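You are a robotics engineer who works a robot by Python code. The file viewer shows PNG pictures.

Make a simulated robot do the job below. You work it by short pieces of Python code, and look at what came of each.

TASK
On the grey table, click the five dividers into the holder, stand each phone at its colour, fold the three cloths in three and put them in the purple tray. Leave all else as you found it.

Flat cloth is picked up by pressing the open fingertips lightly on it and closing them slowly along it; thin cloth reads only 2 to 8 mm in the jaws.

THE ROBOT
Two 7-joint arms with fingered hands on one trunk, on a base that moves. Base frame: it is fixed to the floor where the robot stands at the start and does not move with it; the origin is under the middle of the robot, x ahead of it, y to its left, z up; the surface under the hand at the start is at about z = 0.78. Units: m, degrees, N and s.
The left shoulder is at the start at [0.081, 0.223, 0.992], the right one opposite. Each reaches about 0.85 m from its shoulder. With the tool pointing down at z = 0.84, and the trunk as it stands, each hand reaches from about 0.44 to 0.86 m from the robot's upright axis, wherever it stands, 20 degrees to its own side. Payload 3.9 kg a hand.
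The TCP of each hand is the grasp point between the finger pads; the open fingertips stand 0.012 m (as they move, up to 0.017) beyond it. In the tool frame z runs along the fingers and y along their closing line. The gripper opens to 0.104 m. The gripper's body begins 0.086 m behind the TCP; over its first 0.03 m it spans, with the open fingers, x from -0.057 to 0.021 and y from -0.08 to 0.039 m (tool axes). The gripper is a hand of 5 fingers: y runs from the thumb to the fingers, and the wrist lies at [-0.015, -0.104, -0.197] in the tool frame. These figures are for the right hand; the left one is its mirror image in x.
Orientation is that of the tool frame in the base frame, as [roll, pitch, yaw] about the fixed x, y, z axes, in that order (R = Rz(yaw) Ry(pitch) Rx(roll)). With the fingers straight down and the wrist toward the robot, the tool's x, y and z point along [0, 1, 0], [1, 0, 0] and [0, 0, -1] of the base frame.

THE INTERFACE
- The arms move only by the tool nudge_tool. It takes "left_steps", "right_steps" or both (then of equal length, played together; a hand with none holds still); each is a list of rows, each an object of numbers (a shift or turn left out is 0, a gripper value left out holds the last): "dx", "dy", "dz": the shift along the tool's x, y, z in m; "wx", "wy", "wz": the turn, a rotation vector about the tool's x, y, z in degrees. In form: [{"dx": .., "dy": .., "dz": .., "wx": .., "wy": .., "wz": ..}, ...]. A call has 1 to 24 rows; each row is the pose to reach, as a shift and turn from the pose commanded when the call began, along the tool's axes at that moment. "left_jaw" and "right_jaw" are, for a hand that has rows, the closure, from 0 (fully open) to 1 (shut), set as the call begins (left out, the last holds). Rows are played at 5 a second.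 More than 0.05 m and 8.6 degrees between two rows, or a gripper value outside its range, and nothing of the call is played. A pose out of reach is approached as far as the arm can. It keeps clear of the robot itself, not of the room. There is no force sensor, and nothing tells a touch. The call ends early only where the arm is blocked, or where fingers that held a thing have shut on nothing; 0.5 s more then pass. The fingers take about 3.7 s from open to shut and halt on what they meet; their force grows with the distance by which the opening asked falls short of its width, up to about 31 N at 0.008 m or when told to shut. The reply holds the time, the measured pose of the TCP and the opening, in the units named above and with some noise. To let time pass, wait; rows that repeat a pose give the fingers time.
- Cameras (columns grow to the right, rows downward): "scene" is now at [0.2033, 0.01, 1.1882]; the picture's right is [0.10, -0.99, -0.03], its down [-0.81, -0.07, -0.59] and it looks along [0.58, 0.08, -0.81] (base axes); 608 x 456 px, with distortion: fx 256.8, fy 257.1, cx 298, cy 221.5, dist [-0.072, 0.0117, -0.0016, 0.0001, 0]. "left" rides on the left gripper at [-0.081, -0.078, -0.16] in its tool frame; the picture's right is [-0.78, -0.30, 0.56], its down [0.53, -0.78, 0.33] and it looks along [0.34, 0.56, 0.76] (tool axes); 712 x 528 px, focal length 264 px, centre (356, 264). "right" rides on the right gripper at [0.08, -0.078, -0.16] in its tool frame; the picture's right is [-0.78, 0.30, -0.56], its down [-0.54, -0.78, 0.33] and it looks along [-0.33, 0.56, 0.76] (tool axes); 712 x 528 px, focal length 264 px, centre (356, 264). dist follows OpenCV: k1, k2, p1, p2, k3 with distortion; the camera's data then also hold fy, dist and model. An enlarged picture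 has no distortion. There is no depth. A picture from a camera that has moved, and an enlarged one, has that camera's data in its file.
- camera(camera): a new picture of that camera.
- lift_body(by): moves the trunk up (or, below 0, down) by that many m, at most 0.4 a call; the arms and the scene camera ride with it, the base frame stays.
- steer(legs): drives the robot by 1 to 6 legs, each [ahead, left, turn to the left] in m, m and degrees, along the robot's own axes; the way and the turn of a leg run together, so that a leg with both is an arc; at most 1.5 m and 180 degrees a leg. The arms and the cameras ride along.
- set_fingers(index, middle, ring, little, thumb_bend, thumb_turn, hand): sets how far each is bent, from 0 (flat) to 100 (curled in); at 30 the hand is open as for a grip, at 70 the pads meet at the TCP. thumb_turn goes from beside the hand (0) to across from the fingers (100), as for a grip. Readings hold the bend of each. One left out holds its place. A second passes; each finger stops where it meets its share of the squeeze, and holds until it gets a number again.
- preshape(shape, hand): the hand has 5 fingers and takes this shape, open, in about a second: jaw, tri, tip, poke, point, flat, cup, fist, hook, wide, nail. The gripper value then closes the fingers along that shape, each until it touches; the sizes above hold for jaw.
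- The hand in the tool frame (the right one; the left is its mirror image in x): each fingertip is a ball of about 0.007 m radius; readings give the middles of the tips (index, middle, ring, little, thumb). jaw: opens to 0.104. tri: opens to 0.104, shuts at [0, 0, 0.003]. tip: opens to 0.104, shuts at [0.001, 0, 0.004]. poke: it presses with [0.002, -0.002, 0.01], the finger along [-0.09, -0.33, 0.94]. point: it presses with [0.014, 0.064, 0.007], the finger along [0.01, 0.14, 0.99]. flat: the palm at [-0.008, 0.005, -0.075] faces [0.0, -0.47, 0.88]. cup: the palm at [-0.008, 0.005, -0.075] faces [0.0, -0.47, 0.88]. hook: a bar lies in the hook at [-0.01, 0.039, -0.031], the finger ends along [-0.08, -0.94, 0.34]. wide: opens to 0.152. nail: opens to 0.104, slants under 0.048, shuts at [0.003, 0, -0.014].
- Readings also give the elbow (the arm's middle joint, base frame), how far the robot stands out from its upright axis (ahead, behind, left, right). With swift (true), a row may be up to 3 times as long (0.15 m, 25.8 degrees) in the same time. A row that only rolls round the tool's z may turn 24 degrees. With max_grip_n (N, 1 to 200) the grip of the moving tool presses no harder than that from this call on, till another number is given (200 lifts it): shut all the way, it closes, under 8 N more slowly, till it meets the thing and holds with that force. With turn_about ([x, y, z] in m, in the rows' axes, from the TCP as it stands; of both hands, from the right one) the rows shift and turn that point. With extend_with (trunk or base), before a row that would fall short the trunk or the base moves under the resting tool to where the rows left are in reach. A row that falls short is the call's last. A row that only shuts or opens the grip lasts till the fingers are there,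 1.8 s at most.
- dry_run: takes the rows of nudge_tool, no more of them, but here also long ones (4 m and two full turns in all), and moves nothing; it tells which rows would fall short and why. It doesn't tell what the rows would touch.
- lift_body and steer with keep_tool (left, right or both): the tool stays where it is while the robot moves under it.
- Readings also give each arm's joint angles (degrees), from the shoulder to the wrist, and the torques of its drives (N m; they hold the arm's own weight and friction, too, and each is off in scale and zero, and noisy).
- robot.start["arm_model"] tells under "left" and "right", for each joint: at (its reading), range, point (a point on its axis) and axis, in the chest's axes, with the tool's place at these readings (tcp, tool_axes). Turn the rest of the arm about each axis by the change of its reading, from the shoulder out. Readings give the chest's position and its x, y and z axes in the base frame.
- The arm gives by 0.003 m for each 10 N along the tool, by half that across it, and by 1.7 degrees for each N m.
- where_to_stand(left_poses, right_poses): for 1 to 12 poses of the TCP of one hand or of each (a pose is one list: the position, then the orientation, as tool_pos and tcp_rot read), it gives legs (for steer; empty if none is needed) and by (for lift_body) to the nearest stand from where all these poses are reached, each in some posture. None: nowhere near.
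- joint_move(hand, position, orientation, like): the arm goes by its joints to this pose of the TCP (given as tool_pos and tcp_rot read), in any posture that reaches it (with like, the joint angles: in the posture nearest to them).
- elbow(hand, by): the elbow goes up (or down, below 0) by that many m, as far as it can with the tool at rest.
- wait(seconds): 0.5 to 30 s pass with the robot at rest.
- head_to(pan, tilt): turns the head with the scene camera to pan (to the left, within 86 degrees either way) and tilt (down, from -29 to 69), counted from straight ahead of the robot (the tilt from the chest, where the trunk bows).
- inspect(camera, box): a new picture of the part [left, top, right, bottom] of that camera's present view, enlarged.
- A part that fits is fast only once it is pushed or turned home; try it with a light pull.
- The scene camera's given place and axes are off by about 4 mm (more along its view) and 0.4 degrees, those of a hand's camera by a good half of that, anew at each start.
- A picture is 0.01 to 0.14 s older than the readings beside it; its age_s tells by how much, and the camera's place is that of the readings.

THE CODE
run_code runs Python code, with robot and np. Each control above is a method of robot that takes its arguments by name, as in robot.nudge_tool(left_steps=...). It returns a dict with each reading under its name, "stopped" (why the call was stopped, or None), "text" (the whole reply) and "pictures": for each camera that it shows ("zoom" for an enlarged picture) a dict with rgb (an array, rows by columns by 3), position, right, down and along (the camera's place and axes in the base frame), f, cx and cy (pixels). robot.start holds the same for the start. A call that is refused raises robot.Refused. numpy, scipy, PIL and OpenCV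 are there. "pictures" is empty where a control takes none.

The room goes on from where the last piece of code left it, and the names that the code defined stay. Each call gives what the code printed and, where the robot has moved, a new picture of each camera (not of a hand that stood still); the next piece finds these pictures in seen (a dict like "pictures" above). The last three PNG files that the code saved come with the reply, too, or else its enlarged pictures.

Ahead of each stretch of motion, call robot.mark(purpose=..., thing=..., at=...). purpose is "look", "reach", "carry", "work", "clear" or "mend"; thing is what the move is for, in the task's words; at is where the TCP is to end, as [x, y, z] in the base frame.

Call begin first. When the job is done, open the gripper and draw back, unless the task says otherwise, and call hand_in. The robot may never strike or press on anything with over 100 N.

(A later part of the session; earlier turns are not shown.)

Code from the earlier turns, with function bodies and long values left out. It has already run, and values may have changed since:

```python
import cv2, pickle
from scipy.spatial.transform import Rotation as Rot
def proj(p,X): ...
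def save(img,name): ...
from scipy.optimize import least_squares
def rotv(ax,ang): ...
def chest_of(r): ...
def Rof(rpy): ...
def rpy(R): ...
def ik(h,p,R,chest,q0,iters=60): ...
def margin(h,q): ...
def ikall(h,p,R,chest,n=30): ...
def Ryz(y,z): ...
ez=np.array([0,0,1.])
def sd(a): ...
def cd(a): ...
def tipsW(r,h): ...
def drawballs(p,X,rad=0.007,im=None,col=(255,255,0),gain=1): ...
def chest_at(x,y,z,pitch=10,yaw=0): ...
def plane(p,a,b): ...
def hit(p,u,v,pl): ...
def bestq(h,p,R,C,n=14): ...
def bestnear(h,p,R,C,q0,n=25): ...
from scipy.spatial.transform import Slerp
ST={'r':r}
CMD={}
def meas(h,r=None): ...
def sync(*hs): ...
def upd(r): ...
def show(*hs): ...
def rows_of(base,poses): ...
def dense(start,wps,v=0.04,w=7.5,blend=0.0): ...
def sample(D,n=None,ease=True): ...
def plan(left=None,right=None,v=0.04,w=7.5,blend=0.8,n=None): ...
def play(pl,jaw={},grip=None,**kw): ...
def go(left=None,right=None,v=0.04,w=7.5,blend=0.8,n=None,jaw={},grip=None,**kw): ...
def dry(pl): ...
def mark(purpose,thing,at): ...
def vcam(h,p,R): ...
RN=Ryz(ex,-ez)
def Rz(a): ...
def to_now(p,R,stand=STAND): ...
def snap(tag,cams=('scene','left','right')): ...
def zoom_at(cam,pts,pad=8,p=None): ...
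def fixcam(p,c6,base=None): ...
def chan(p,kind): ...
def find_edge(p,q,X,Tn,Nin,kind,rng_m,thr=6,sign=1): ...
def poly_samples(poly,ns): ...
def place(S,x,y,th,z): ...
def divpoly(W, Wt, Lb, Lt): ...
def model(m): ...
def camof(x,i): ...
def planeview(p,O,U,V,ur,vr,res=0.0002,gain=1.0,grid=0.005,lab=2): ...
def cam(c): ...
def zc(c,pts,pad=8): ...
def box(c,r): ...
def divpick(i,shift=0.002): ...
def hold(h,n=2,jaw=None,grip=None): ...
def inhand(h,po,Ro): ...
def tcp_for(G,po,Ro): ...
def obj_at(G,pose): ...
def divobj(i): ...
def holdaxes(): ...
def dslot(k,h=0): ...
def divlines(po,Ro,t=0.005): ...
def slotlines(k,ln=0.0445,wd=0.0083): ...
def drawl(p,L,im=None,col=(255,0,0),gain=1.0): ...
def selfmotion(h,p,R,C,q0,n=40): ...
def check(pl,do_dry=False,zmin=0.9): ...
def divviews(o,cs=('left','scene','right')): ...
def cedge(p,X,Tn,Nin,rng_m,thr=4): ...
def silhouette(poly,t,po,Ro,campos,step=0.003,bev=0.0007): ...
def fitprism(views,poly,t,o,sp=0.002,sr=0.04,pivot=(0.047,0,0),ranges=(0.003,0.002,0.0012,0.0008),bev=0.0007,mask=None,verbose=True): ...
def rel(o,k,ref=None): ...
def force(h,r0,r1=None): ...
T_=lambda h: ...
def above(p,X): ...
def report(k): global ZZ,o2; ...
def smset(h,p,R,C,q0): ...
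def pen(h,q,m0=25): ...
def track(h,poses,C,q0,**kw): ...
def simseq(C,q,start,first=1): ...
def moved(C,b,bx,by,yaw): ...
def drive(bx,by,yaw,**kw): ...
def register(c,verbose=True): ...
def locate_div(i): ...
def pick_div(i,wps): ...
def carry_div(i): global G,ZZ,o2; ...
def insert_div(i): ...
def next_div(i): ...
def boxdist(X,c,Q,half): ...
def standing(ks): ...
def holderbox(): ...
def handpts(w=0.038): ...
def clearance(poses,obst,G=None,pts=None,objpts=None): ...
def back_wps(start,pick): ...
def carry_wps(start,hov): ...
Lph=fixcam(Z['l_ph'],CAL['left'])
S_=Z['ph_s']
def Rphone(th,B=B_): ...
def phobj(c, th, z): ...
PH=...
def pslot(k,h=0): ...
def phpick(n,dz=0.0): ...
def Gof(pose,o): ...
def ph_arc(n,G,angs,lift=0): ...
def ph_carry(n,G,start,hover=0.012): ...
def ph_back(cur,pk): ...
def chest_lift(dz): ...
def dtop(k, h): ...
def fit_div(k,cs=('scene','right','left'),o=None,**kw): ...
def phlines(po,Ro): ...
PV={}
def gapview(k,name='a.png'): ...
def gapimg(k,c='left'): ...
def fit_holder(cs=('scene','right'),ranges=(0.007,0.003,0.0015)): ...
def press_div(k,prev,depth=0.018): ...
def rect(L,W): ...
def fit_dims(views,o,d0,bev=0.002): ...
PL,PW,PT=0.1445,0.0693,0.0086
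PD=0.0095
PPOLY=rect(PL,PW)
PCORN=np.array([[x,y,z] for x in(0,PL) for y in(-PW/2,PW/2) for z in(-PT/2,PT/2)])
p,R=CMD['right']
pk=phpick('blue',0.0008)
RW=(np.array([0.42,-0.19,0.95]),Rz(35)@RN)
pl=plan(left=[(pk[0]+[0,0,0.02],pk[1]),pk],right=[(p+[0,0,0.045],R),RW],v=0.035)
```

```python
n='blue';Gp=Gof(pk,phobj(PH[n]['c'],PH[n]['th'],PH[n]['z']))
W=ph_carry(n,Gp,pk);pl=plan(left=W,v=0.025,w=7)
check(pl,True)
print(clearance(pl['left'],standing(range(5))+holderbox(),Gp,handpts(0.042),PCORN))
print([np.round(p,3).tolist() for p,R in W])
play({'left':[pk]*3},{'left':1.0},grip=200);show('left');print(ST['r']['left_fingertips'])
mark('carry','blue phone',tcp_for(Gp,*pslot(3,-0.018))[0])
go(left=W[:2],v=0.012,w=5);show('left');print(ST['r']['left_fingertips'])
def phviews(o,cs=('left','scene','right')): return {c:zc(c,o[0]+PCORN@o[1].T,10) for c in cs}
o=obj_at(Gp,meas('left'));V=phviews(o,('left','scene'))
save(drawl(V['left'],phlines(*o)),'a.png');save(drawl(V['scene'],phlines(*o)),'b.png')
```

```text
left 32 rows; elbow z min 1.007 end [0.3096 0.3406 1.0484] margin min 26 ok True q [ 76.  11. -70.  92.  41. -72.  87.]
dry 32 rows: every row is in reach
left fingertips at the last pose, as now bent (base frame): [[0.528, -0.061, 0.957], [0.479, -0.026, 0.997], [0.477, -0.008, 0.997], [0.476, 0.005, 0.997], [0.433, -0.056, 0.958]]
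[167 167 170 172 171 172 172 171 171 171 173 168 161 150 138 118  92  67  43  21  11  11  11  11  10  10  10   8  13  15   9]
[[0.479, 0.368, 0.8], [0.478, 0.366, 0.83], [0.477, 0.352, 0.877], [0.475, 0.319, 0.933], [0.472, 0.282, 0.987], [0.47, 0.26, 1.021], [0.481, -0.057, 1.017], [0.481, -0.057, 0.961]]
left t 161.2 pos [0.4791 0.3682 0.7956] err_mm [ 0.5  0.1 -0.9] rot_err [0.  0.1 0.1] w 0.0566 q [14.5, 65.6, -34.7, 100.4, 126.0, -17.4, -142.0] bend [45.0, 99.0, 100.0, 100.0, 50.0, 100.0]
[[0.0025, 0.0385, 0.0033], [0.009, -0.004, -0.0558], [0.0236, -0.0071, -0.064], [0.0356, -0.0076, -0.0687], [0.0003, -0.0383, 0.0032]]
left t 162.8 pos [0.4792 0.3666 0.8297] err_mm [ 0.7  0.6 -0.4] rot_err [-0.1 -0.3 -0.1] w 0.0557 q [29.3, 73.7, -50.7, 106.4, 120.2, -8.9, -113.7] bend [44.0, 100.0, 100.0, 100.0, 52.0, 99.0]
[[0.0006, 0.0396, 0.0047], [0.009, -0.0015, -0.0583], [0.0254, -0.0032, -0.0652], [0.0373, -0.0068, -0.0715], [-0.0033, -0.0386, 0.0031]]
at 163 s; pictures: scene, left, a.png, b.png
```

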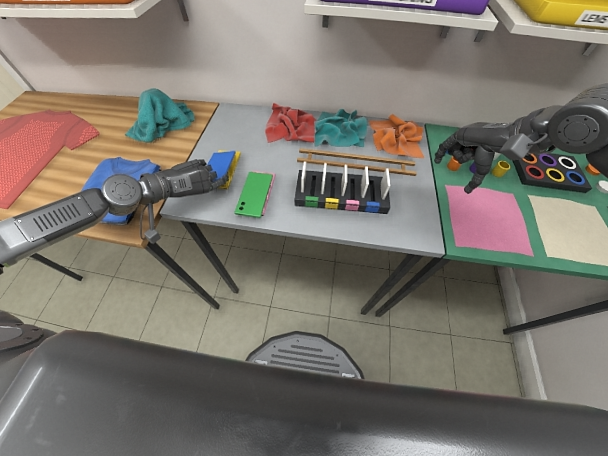

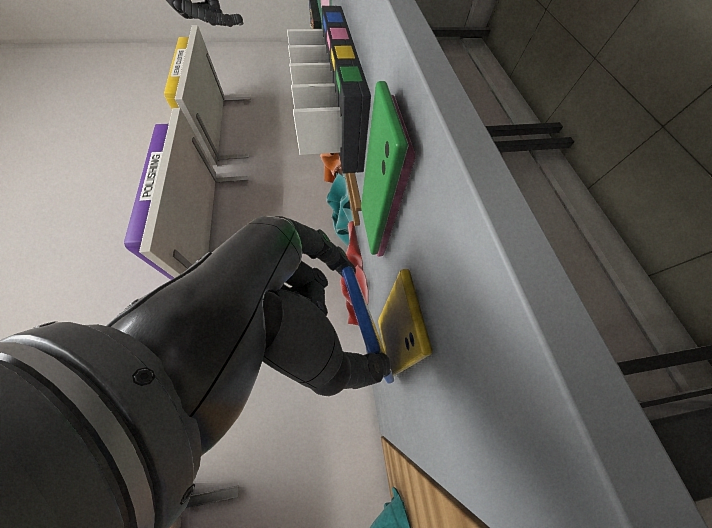

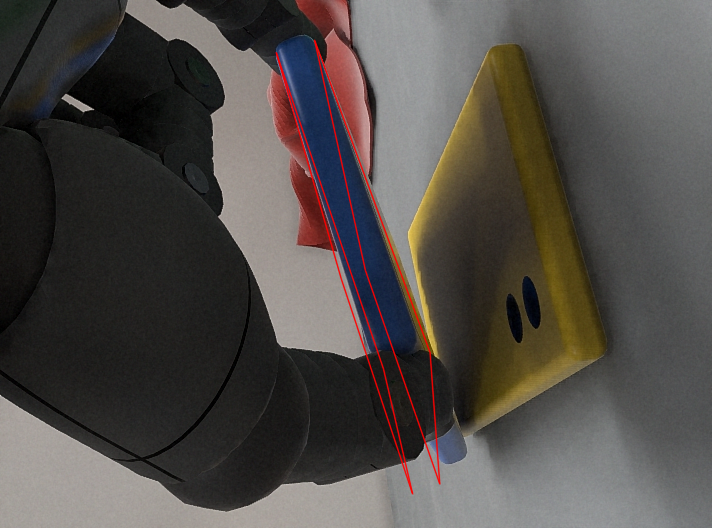

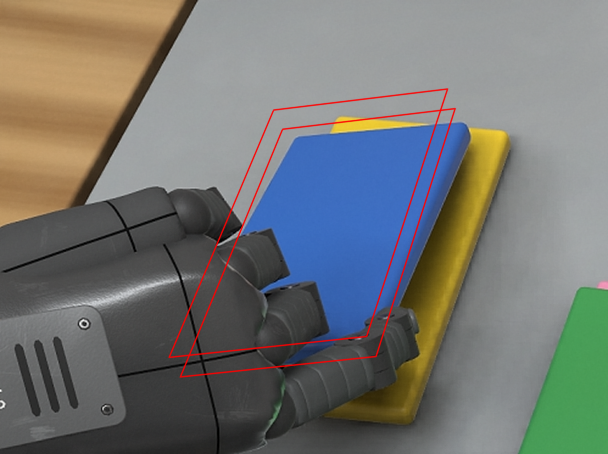

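```python
def colormask(p,n):
    hsv=cv2.cvtColor(np.ascontiguousarray(p['rgb']),cv2.COLOR_RGB2HSV).astype(int);H,S,Vv=hsv[...,0],hsv[...,1],hsv[...,2]
    lo,hi,s={'blue':(100,120,90),'green':(50,78,90),'yellow':(18,32,110),'pink':(158,176,60)}[n]
    return (H>=lo)&(H<=hi)&(S>s)&(Vv>25)
def fit_phone(views,o,n,wide=True,pivot=None,sp=0.002,mask=None):
    pv=(PL-PD,0,0);best=None
    inits=[(0,0)]+([(a,b_) for a in(-9,-4,4,9) for b_ in(-3,0,3)] if wide else [])
    for a,b_ in inits:
        Rn=o[1]@rotv([0,1,0],a)@rotv([0,0,1],b_);oi=(o[0]+o[1]@pv-Rn@pv,Rn)
        o2=fitprism(views,PPOLY,PT,oi,sp=sp,sr=0.08,pivot=pv,bev=0.002,ranges=(0.005,0.003,0.002,0.001),verbose=False,mask=mask);sc=[]
        for p in views:
            P,T_,N=silhouette(PPOLY,PT,*o2,p['position'],bev=0.002);X=o2[0]+P@o2[1].T;ok,e,nn,dep=cedge(p,X,T_@o2[1].T,N@o2[1].T,0.001)
            sc.append((int((ok&(abs(((proj(p,X)-e)*nn).sum(1))*dep/p['f']<0.0004)).sum()),len(P)))
        s=sum(a for a,_ in sc)
        if best is None or s>best[0]: best=(s,o2,sc)
    o2=best[1];print(' phone fit',best[2],'pinch shift mm',np.round(o[1].T@(o2[0]+o2[1]@pv-o[0]-o[1]@pv)*1e3,1),'rot',np.round(Rot.from_matrix(o[1].T@o2[1]).as_rotvec(degrees=True),1));return o2
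o2=fit_phone(list(V.values()),o,n);print((o2[0]+PCORN@o2[1].T))
save(drawl(V['left'],phlines(*o2)),'a.png');save(drawl(V['scene'],phlines(*o2)),'b.png')
```

```text
phone fit [(92, 138), (89, 138)] pinch shift mm [1.5 1.8 0.1] rot [-1.1 -5.1 -0.9]
[[0.609  0.4009 0.7878]
 [0.611  0.4021 0.7961]
 [0.6124 0.3323 0.7964]
 [0.6144 0.3334 0.8047]
 [0.4685 0.3982 0.8213]
 [0.4704 0.3993 0.8296]
 [0.4719 0.3295 0.8299]
 [0.4738 0.3306 0.8382]]
at 163 s; pictures: a.png, b.png
```

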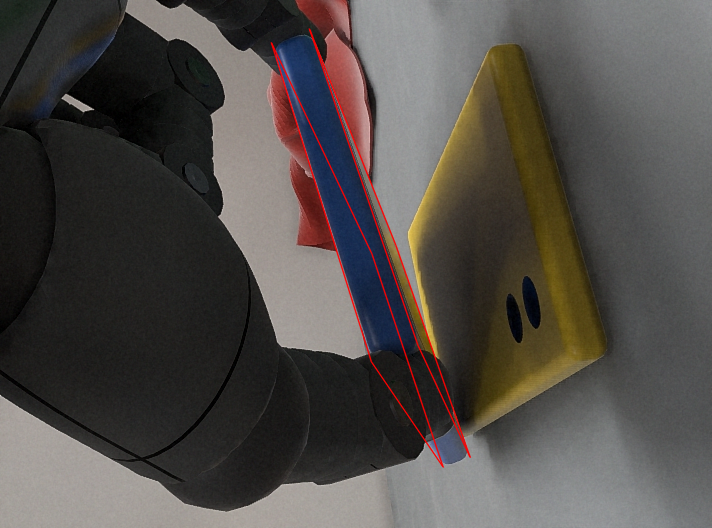

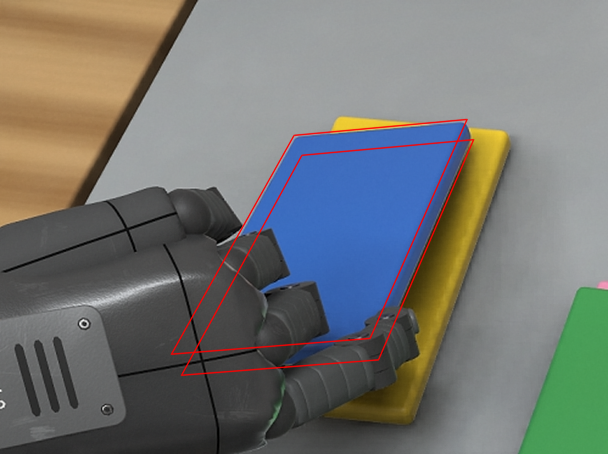

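```python
def ph_up(n,G,steps=((0,0,0,0.002),(14,2,-0.004,0.002),(32,11,-0.022,0.003),(50,26,-0.05,0.008),(68,48,-0.09,0.035))):
    d=PH[n];o=phobj(d['c'],d['th'],d['z']);Q=Rz(d['th']);out=[]
    for a,ps,s,l in steps:
        Ra=Rz(ps)@rotv(Q[:,1],a);piv=o[0]-PT/2*ez
        out.append(tcp_for(G,piv+Ra@(o[0]-piv)+s*Q[:,0]+[0,0,l]-Q[:,1]*max(0,l-0.008)*0.8,Ra@o[1]))
    return out
W=ph_up(n,Gp);print([np.round(p,3).tolist() for p,R in W])
pl=plan(left=W[2:],v=0.02,w=6)
if check(pl,True):
    play(pl);show('left');print(ST['r']['left_fingertips'][0],ST['r']['left_fingertips'][4])
    o=obj_at(Gp,meas('left'));V=phviews(o,('left','scene'))
    save(drawl(V['left'],phlines(*o)),'a.png');save(drawl(V['scene'],phlines(*o)),'b.png')
```

```text
[[0.479, 0.368, 0.798], [0.48, 0.363, 0.832], [0.481, 0.346, 0.872], [0.488, 0.331, 0.908], [0.491, 0.311, 0.955]]
left 15 rows; elbow z min 1.064 end [0.196  0.5774 1.1097] margin min 37 ok True q [ 83.  59. -73.  93.  98. -63. -11.]
dry 15 rows: every row is in reach
left fingertips at the last pose, as now bent (base frame): [[0.519, 0.282, 0.95], [0.502, 0.324, 1.012], [0.513, 0.337, 1.016], [0.521, 0.347, 1.02], [0.463, 0.337, 0.952]]
left t 167.0 pos [0.492  0.3115 0.9542] err_mm [ 0.9  0.1 -1. ] rot_err [-0.3  0.2 -0.2] w 0.0547 q [82.8, 59.8, -73.0, 93.4, 98.5, -62.4, -10.6] bend [44.0, 100.0, 100.0, 100.0, 55.0, 100.0]
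[-0.0068, 0.041, 0.004] [0.0007, -0.037, 0.0031]
at 167 s; pictures: scene, left, a.png, b.png
```

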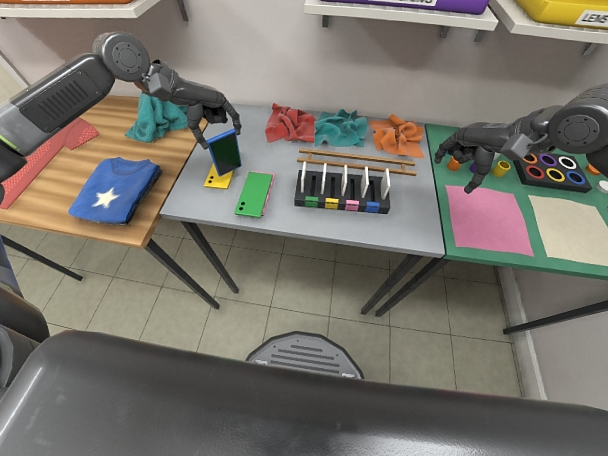

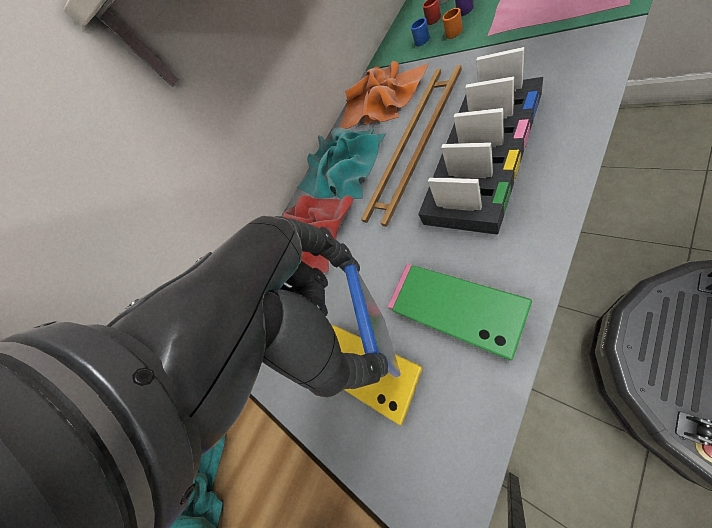

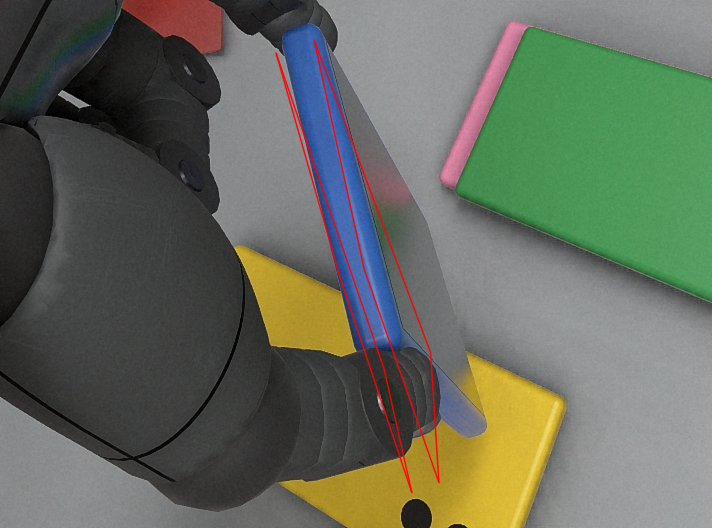

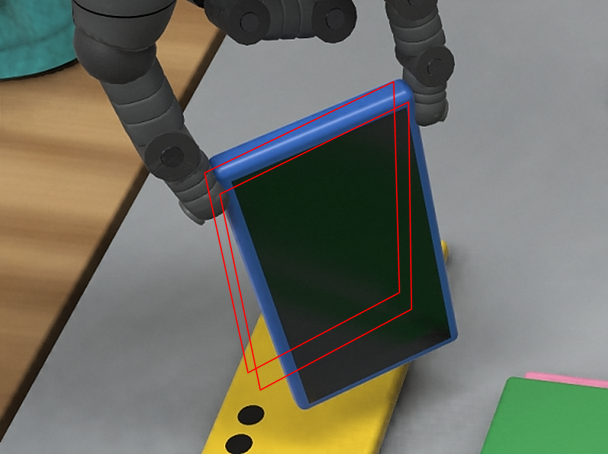

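```python
def swung(o,a,b_=0,c=0):
    pv=np.array([PL-PD,0,0]);Rn=o[1]@rotv([0,1,0],a)@rotv([0,0,1],b_)@rotv([1,0,0],c);return o[0]+o[1]@pv-Rn@pv,Rn
o2=fit_phone(list(V.values()),swung(o,-13,0,4),n,sp=0.003)
def tipsin(o2,h='left'): print(' tips in phone frame mm',np.round((tipsW(ST['r'],h)[[0,4]]-o2[0])@o2[1]*1e3,1),'axis',o2[1][:,0])
tipsin(o2);print(Rot.from_matrix(o[1].T@o2[1]).as_rotvec(degrees=True))
save(drawl(V['left'],phlines(*o2)),'a.png');save(drawl(V['scene'],phlines(*o2)),'b.png')
```

```text
phone fit [(105, 138), (106, 138)] pinch shift mm [ 4.1  2.1 -1.4] rot [-9.   3.7 -2.1]
 tips in phone frame mm [[131.2  38.9  -1.5]
 [132.3 -39.4  -0.9]] axis [-0.1832 -0.1169  0.9761]
[-4.7866 -9.2427 -2.498 ]
at 167 s; pictures: a.png, b.png
```

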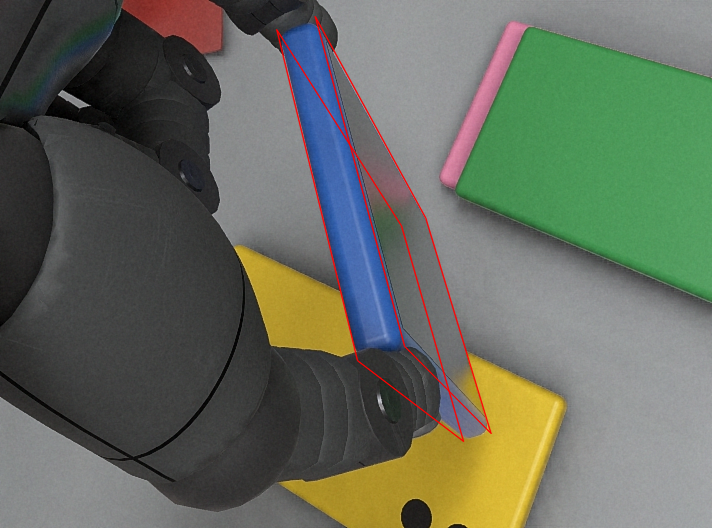

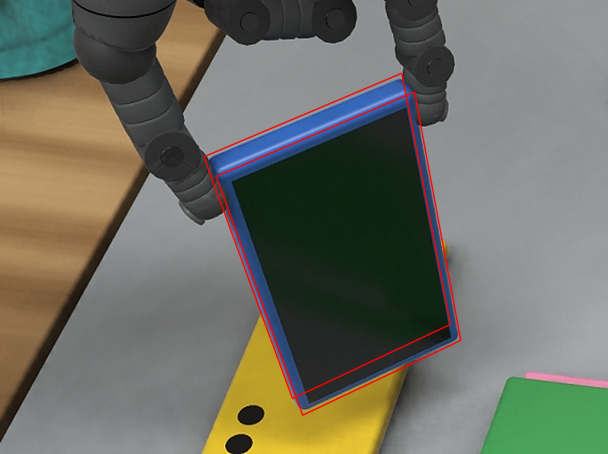

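```python
G=inhand('left',*o2)
def ph_over(n,G,hover=0.012):
    k=PH[n]['k'];hv=tcp_for(G,*pslot(k,0.072));p,R=CMD['left']
    mid=np.array([0.5*(p[0]+hv[0][0]),max(0.2,0.5*(p[1]+hv[0][1])),hv[0][2]])
    return [(mid,Slerp([0,1],Rot.from_matrix([R,hv[1]]))(0.6).as_matrix()),hv,tcp_for(G,*pslot(k,hover))]
def ph_measure(n,G0_,wide=True):
    global G,V,o2
    k=PH[n]['k'];o=obj_at(G0_,CMD['left']);V=phviews(o)
    o2=fit_phone([V['scene'],V['right']],o,n,wide=wide,mask=above);rel(o2,k,pslot);tipsin(o2);G=inhand('left',*o2)
    L=phlines(*o2)+slotlines(k+0.5,0.0725,0.0113)
    save(np.hstack([drawl(V[c],L) for c in('left','right')]),'a.png');save(drawl(V['scene'],L),'b.png')
pl=plan(left=ph_over(n,G),v=0.022,w=6)
print(clearance(pl['left'],standing(range(5))+holderbox(),G,handpts(0.042),PCORN))
if check(pl,True):
    play(pl,{'left':1.0},grip=18);show('left');print(ST['r']['left_fingertips'][0],ST['r']['left_fingertips'][4]);ph_measure(n,G)
```

```text
[133 118 105  90  73  55  35  18  14  12  14  13  13  13  13  13  13  12  15  15   9]
left 22 rows; elbow z min 1.112 end [0.3237 0.3161 1.1247] margin min 30 ok True q [ 91.   7. -86.  87.  52. -75.  96.]
dry 22 rows: every row is in reach
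left fingertips at the last pose, as now bent (base frame): [[0.519, -0.062, 0.955], [0.477, -0.029, 1.011], [0.474, -0.012, 1.011], [0.472, 0.001, 1.013], [0.441, -0.059, 0.956]]
left t 171.9 pos [ 0.4781 -0.0576  0.9577] err_mm [ 0.3 -0.6 -0.7] rot_err [-0.2  0.  -0.1] w 0.0606 q [90.7, 7.6, -85.0, 87.7, 51.7, -76.0, 96.4] bend [45.0, 100.0, 100.0, 100.0, 48.0, 100.0]
[0.0015, 0.0391, 0.0045] [-0.0012, -0.0386, 0.0029]
 phone fit [(91, 138), (128, 138)] pinch shift mm [-1.1  0.5  0.4] rot [6.7 4.4 2.4]
  vs slot: up,ahead,left mm [11.46 -5.75 10.52] rot deg [6.72 4.43 2.41]
 tips in phone frame mm [[130.7  36.   -0.1]
 [133.2 -41.7   0.5]] axis [ 0.0428 -0.0767  0.9961]
at 172 s; pictures: scene, left, a.png, b.png
```

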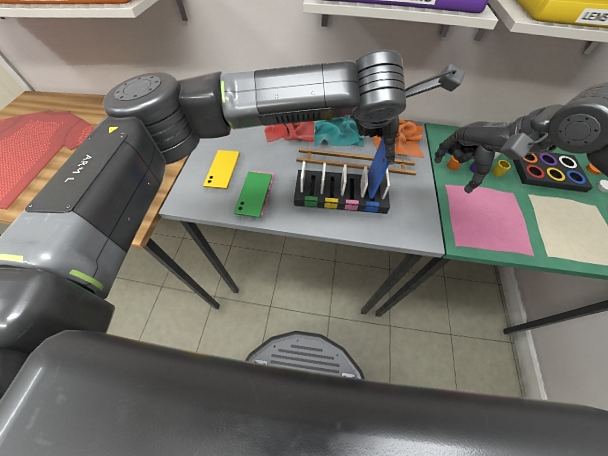

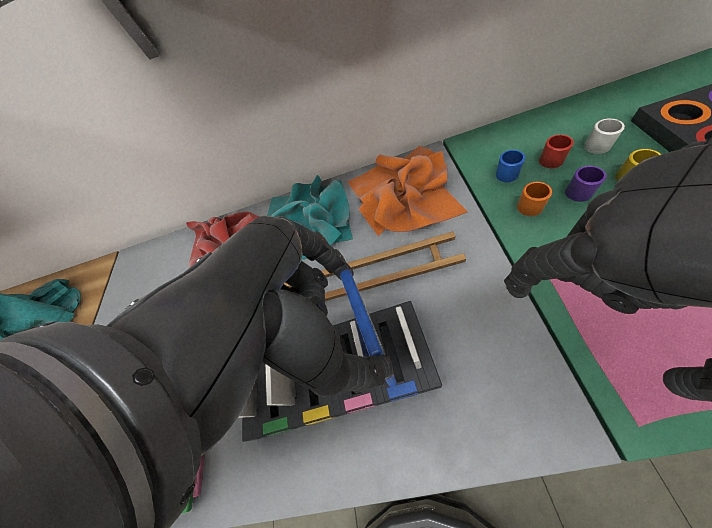

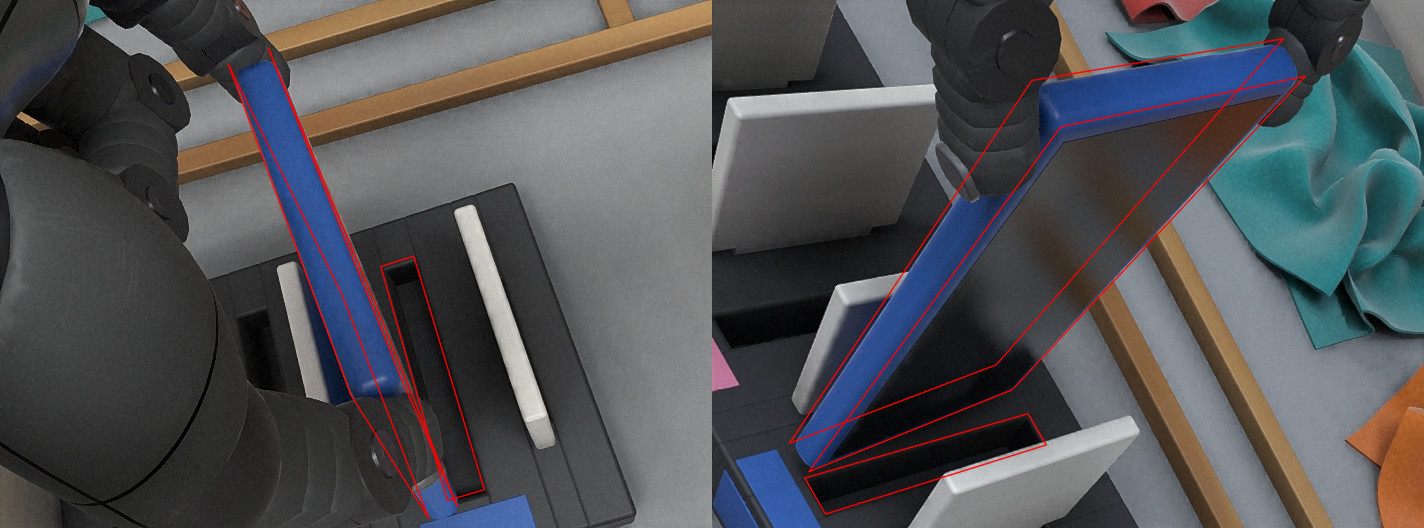

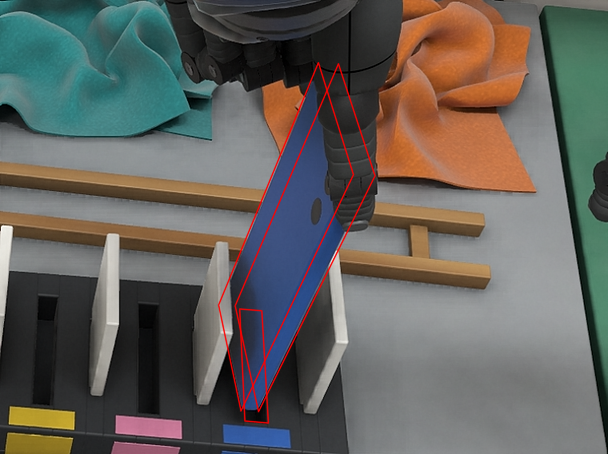

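```python
fit_holder(('scene',))
REG={c:register(c) for c in('scene','right','left')}
V2={c:fixcam(V[c],REG[c]) for c in V}
for vs in(('scene','right'),('scene','right','left'),('right','left')):
    o3=fit_phone([V2[c] for c in vs],o2,n,wide=False,mask=above);rel(o3,3,pslot);tipsin(o3)
```

```text
holder [0.4841 0.0188 0.8111] -2.7 moved mm [-0.3  0.3] [48] 0.03
scene register 48 [-0.03  0.01 -0.18 -0.    0.01 -0.01] 0.025
right register 48 [-0.53 -0.45 -0.01  0.17 -0.18 -0.23] 0.024
left register 47 [-0.89 -0.46  0.29  0.12 -0.42 -0.03] 0.02
 phone fit [(89, 138), (115, 138)] pinch shift mm [ 0.4 -0.9  0.4] rot [ 0.1 -0.  -0. ]
  vs slot: up,ahead,left mm [11.96 -6.26 10.45] rot deg [6.76 4.43 2.37]
 tips in phone frame mm [[130.2  36.9  -0.6]
 [132.8 -40.8   0.1]] axis [ 0.0422 -0.0767  0.9962]
 phone fit [(90, 138), (100, 138), (94, 138)] pinch shift mm [ 0.  -0.8  0.6] rot [-0.1 -0.2 -0. ]
  vs slot: up,ahead,left mm [11.54 -6.24 10.27] rot deg [6.64 4.24 2.38]
 tips in phone frame mm [[130.6  36.9  -0.7]
 [133.2 -40.9  -0.2]] axis [ 0.0422 -0.0735  0.9964]
 phone fit [(100, 138), (92, 138)] pinch shift mm [-0.1 -0.5  0.7] rot [-0.1 -0.2  0.1]
  vs slot: up,ahead,left mm [11.39 -6.34 10.25] rot deg [6.65 4.19 2.54]
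 tips in phone frame mm [[130.9  36.6  -0.8]
 [133.2 -41.1  -0.3]] axis [ 0.045  -0.0725  0.9964]
at 172 s; pictures: 435_zoom.png, 437_zoom.png, 439_zoom.png
```

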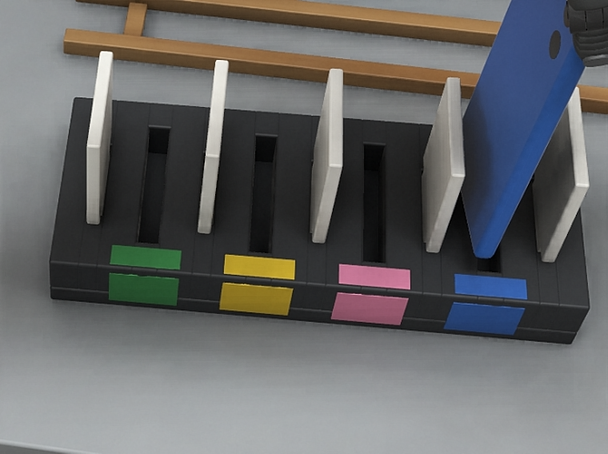

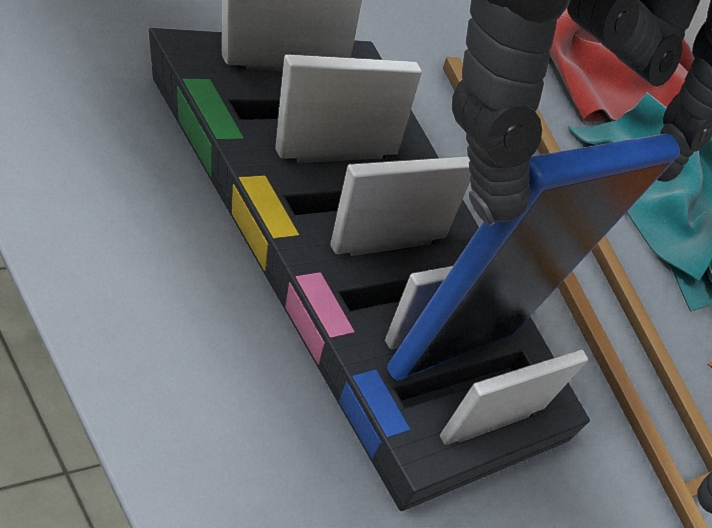

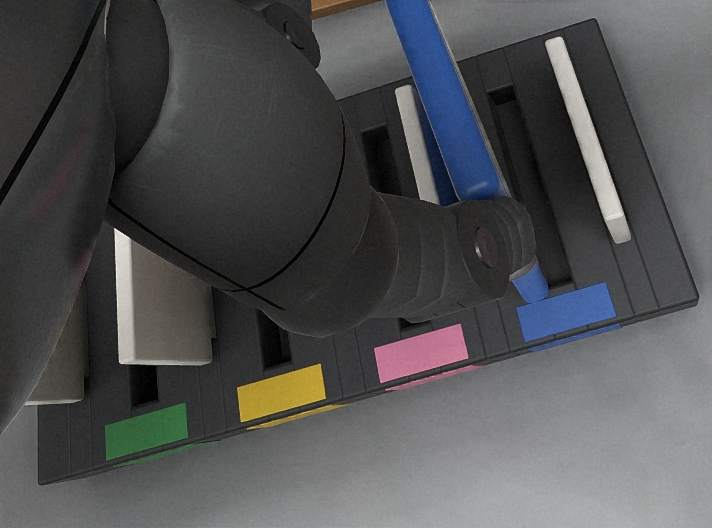

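```python
def ph_measure(n,G0_,wide=True,cs=('scene','right','left')):
    global G,V,o2
    k=PH[n]['k'];o=obj_at(G0_,CMD['left']);V=phviews(o);V={c:fixcam(V[c],REG[c]) for c in V}
    o2=fit_phone([V[c] for c in cs],o,n,wide=wide,mask=above);rel(o2,k,pslot);tipsin(o2);G=inhand('left',*o2)
    L=phlines(*o2)+slotlines(k+0.5,0.0725,0.0113)
    save(np.hstack([drawl(V[c],L) for c in('left','right')]),'a.png');save(drawl(V['scene'],L),'b.png')
o3=fit_phone(list(V2.values()),o2,n,wide=False,mask=above);G=inhand('left',*o3)
go(left=[tcp_for(G,*pslot(3,0.004))],v=0.005,w=2.5);show('left');ph_measure(n,G,False)
```

```text
phone fit [(94, 138), (90, 138), (100, 138)] pinch shift mm [ 0.  -0.8  0.6] rot [-0.1 -0.2 -0. ]
left t 173.9 pos [ 0.479  -0.0571  0.9509] err_mm [ 1.   0.2 -0.2] rot_err [-0.   0.3  0.1] w 0.0606 q [88.5, 11.8, -85.2, 90.7, 50.1, -67.4, 92.9] bend [45.0, 100.0, 100.0, 100.0, 48.0, 100.0]
 phone fit [(109, 138), (111, 138), (100, 138)] pinch shift mm [0.3 0.3 1.5] rot [-0.8  1.1 -0.1]
  vs slot: up,ahead,left mm [4.34 0.6  4.01] rot deg [-0.76  1.07 -0.12]
 tips in phone frame mm [[130.5  37.3  -0.7]
 [133.3 -40.6   0.2]] axis [-0.0031 -0.0186  0.9998]
at 174 s; pictures: scene, left, a.png, b.png
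```

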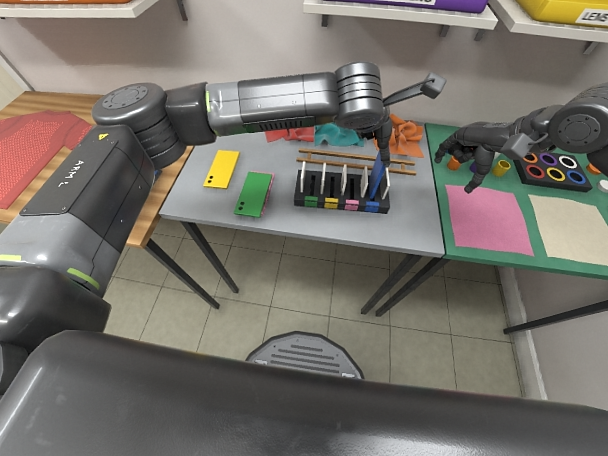

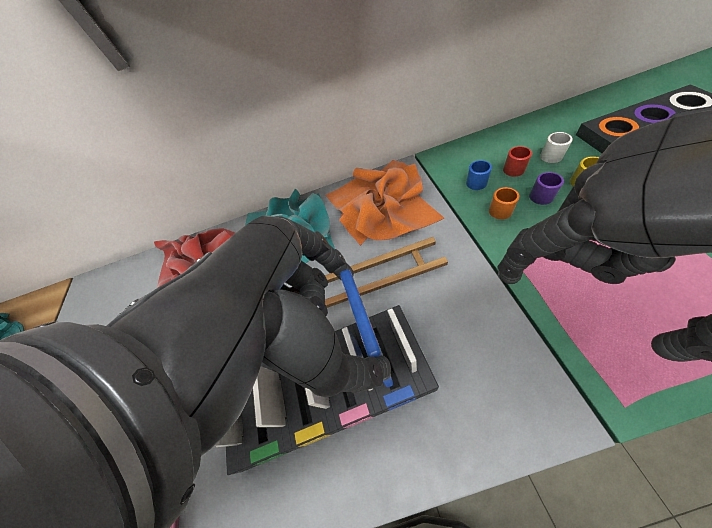

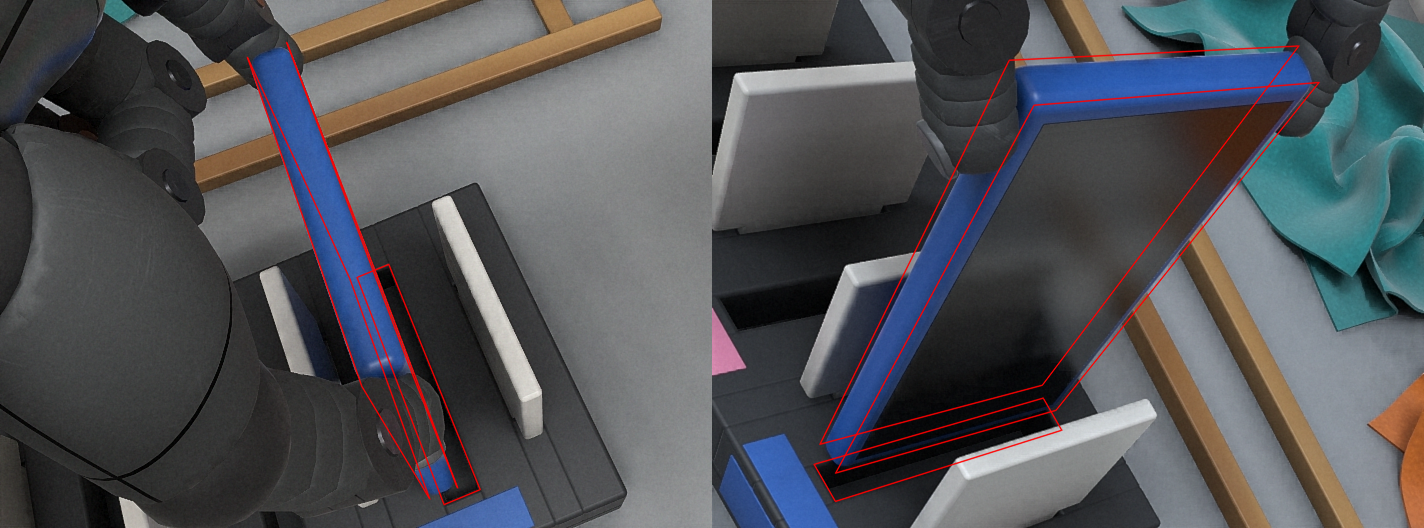

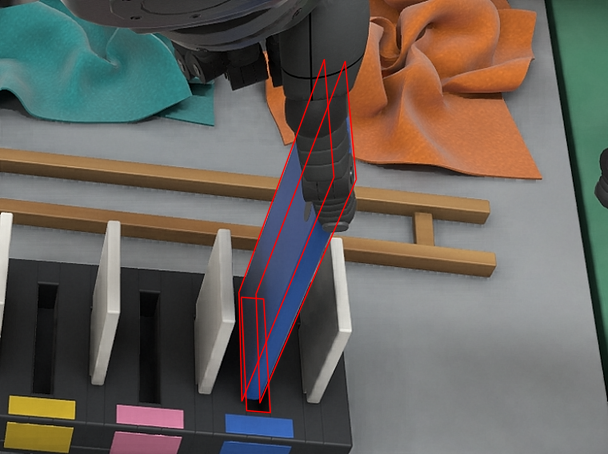

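```python
def ph_target(k,o,h):
    """keep the phone's small lean, fix its yaw, put its lower end on the slot's axis"""
    s=pslot(k,h);yaw=Rot.from_matrix(s[1].T@o[1]).as_rotvec()[0]
    return s[0],Rot.from_rotvec([0,0,-yaw]).as_matrix()@o[1]
oc=o2;Gc=G
play({'left':[tcp_for(Gc,*ph_target(3,oc,h)) for h in(0.003,0.002)]});show('left');ph_measure(n,Gc,False)
```

```text
left t 174.7 pos [ 0.478  -0.0605  0.9482] err_mm [ 0.8  0.8 -0.6] rot_err [-0.   0.4 -0.1] w 0.0606 q [88.2, 11.1, -85.4, 90.3, 49.5, -67.8, 93.7] bend [45.0, 100.0, 100.0, 100.0, 48.0, 100.0]
 phone fit [(108, 138), (109, 138), (59, 138)] pinch shift mm [-0.5 -0.1  0.6] rot [-0.3  0.4 -0.1]
  vs slot: up,ahead,left mm [1.55 0.04 1.53] rot deg [-0.29  1.48 -0.17]
 tips in phone frame mm [[130.5  37.1  -0.7]
 [133.6 -40.8   0.1]] axis [-0.0042 -0.0257  0.9997]
at 175 s; pictures: scene, left, a.png, b.png
```

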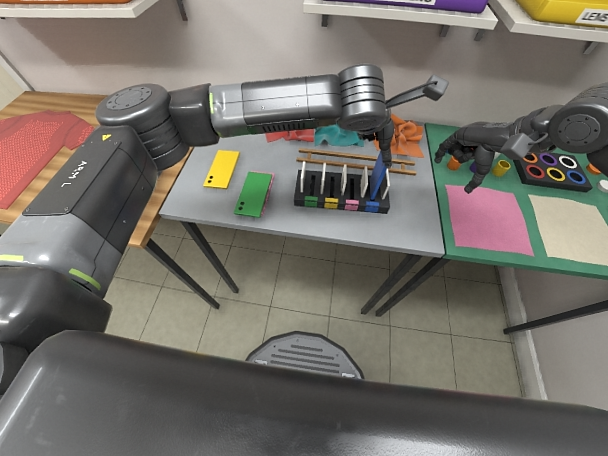

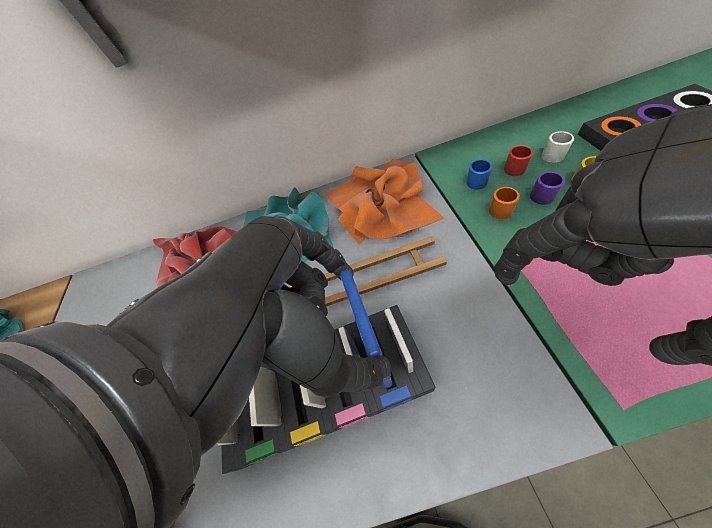

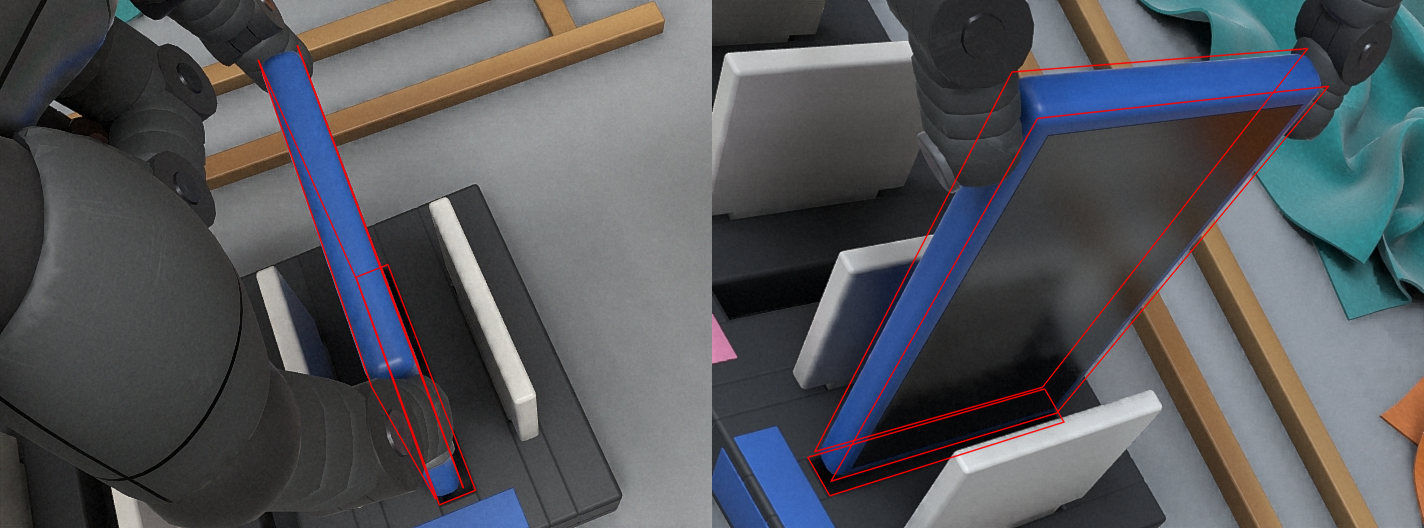

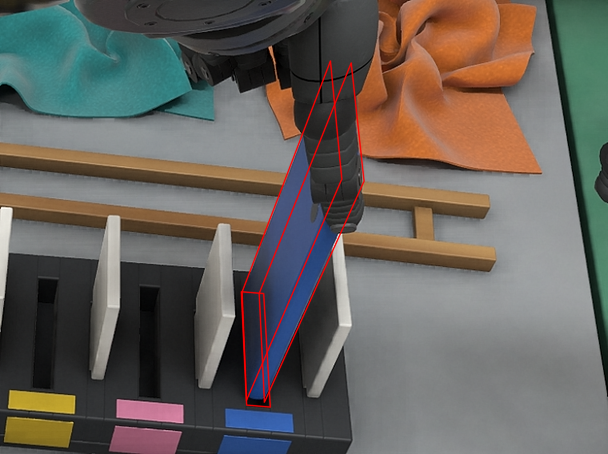

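```python
oc=o2;Gc=G
def ph_insert(k,Gc,oc,hs,bias=-0.0004):
    hy=holdaxes()[1]
    return play({'left':[(lambda t:(t[0]+bias*hy,t[1]))(tcp_for(Gc,*ph_target(k,oc,h))) for h in hs]})
rfree=ST['r']
ph_insert(3,Gc,oc,(0.0015,0.0005,-0.002,-0.006,-0.011,-0.017));show('left');print(force('left',rfree));ph_measure(n,Gc,False)
```

```text
left t 176.3 pos [ 0.4774 -0.0629  0.9294] err_mm [ 0.3  0.3 -0.8] rot_err [0.2 0.  0.1] w 0.0606 q [86.3, 10.6, -86.4, 90.1, 46.6, -67.2, 95.2] bend [45.0, 100.0, 100.0, 100.0, 48.0, 100.0]
[-0.6  0.6  1.2]
 phone fit [(70, 138), (90, 138), (48, 138)] pinch shift mm [-0.1 -0.6 -0.5] rot [ 0.2  0.4 -0.4]
  vs slot: up,ahead,left mm [-17.09   0.32   0.1 ] rot deg [ 0.21  1.9  -0.56]
 tips in phone frame mm [[130.4  37.2  -0.7]
 [133.5 -40.6   0.1]] axis [-0.0112 -0.0326  0.9994]
at 176 s; pictures: scene, left, a.png, b.png
```

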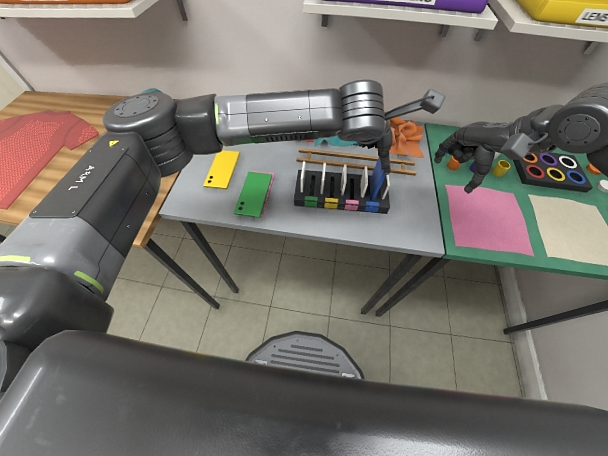

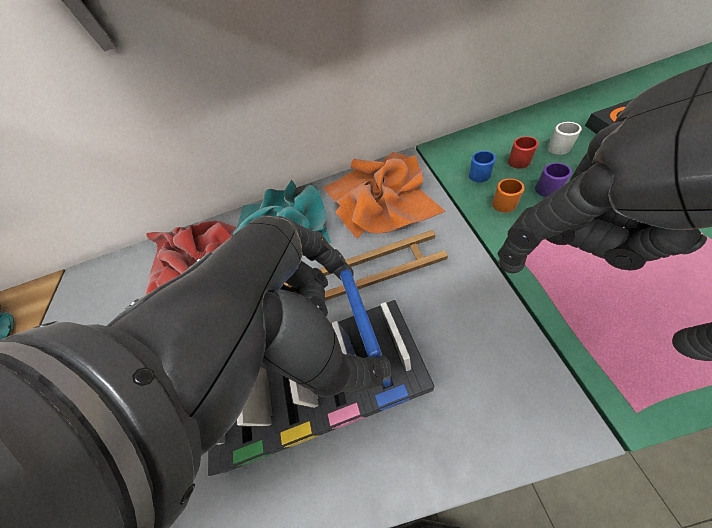

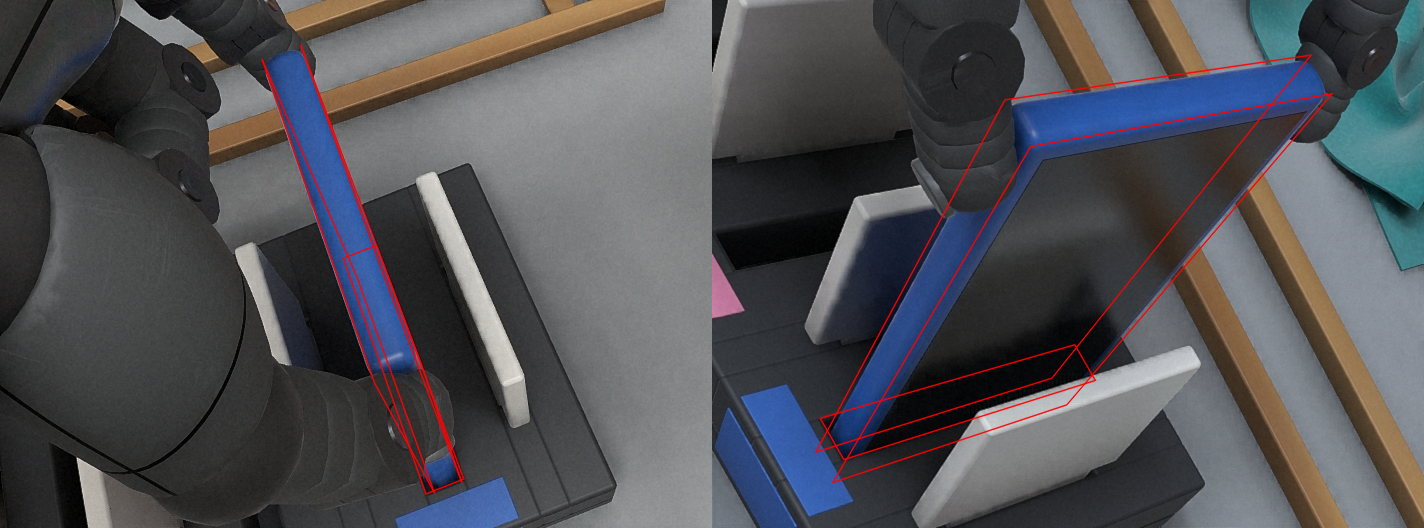

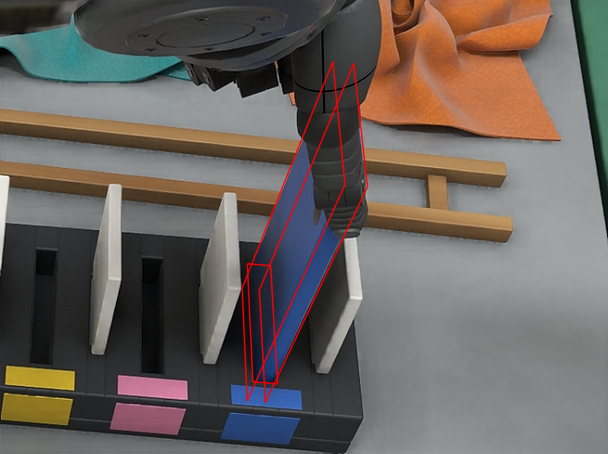

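```python
ph_insert(3,Gc,oc,(-0.019,-0.021));show('left');print(force('left',rfree));ph_measure(n,Gc,False)
def locate_ph(n,cs=('scene',)):
    d=PH[n];o=phobj(d['c'],d['th'],d['z']);V=phviews(o,cs)
    o2=fitprism(list(V.values()),PPOLY,PT,o,sp=np.array([0.004,0.004,0.00002]),sr=np.array([0.0001,0.0001,0.04]),pivot=(PL/2,0,0),bev=0.002,ranges=(0.006,0.004,0.002,0.001))
    d['c']=(o2[0]+o2[1][:,0]*PL/2)[:2];d['th']=np.degrees(np.arctan2(-o2[1][1,0],-o2[1][0,0]));print(n,d['c'],d['th'])
    save(np.hstack([cv2.resize(drawl(v,phlines(*o2)),(608,454)) for v in V.values()]),'c.png')
locate_ph('yellow')
```

```text
left t 176.9 pos [ 0.4771 -0.0632  0.9265] err_mm [-0.   0.   0.3] rot_err [ 0.2 -0.1  0.1] w 0.061 q [86.0, 10.5, -86.5, 90.1, 46.2, -67.0, 95.3] bend [45.0, 100.0, 100.0, 100.0, 48.0, 100.0]
[-1.4  1.2  0.9]
 phone fit [(70, 138), (88, 138), (42, 138)] pinch shift mm [ 0.9 -0.7 -0.9] rot [ 0.   0.5 -0.4]
  vs slot: up,ahead,left mm [-20.03   0.18  -0.05] rot deg [ 0.02  2.02 -0.54]
 tips in phone frame mm [[131.8  36.9  -1.6]
 [133.4 -40.8   0.1]] axis [-0.011  -0.0348  0.9993]
 fit [ 0.71 -3.5  -0.  ] [-0.   -0.    0.11] [(67, 84)]
yellow [0.5565 0.3645] -3.6894629522162425
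at 177 s; pictures: scene, a.png, b.png, c.png
```

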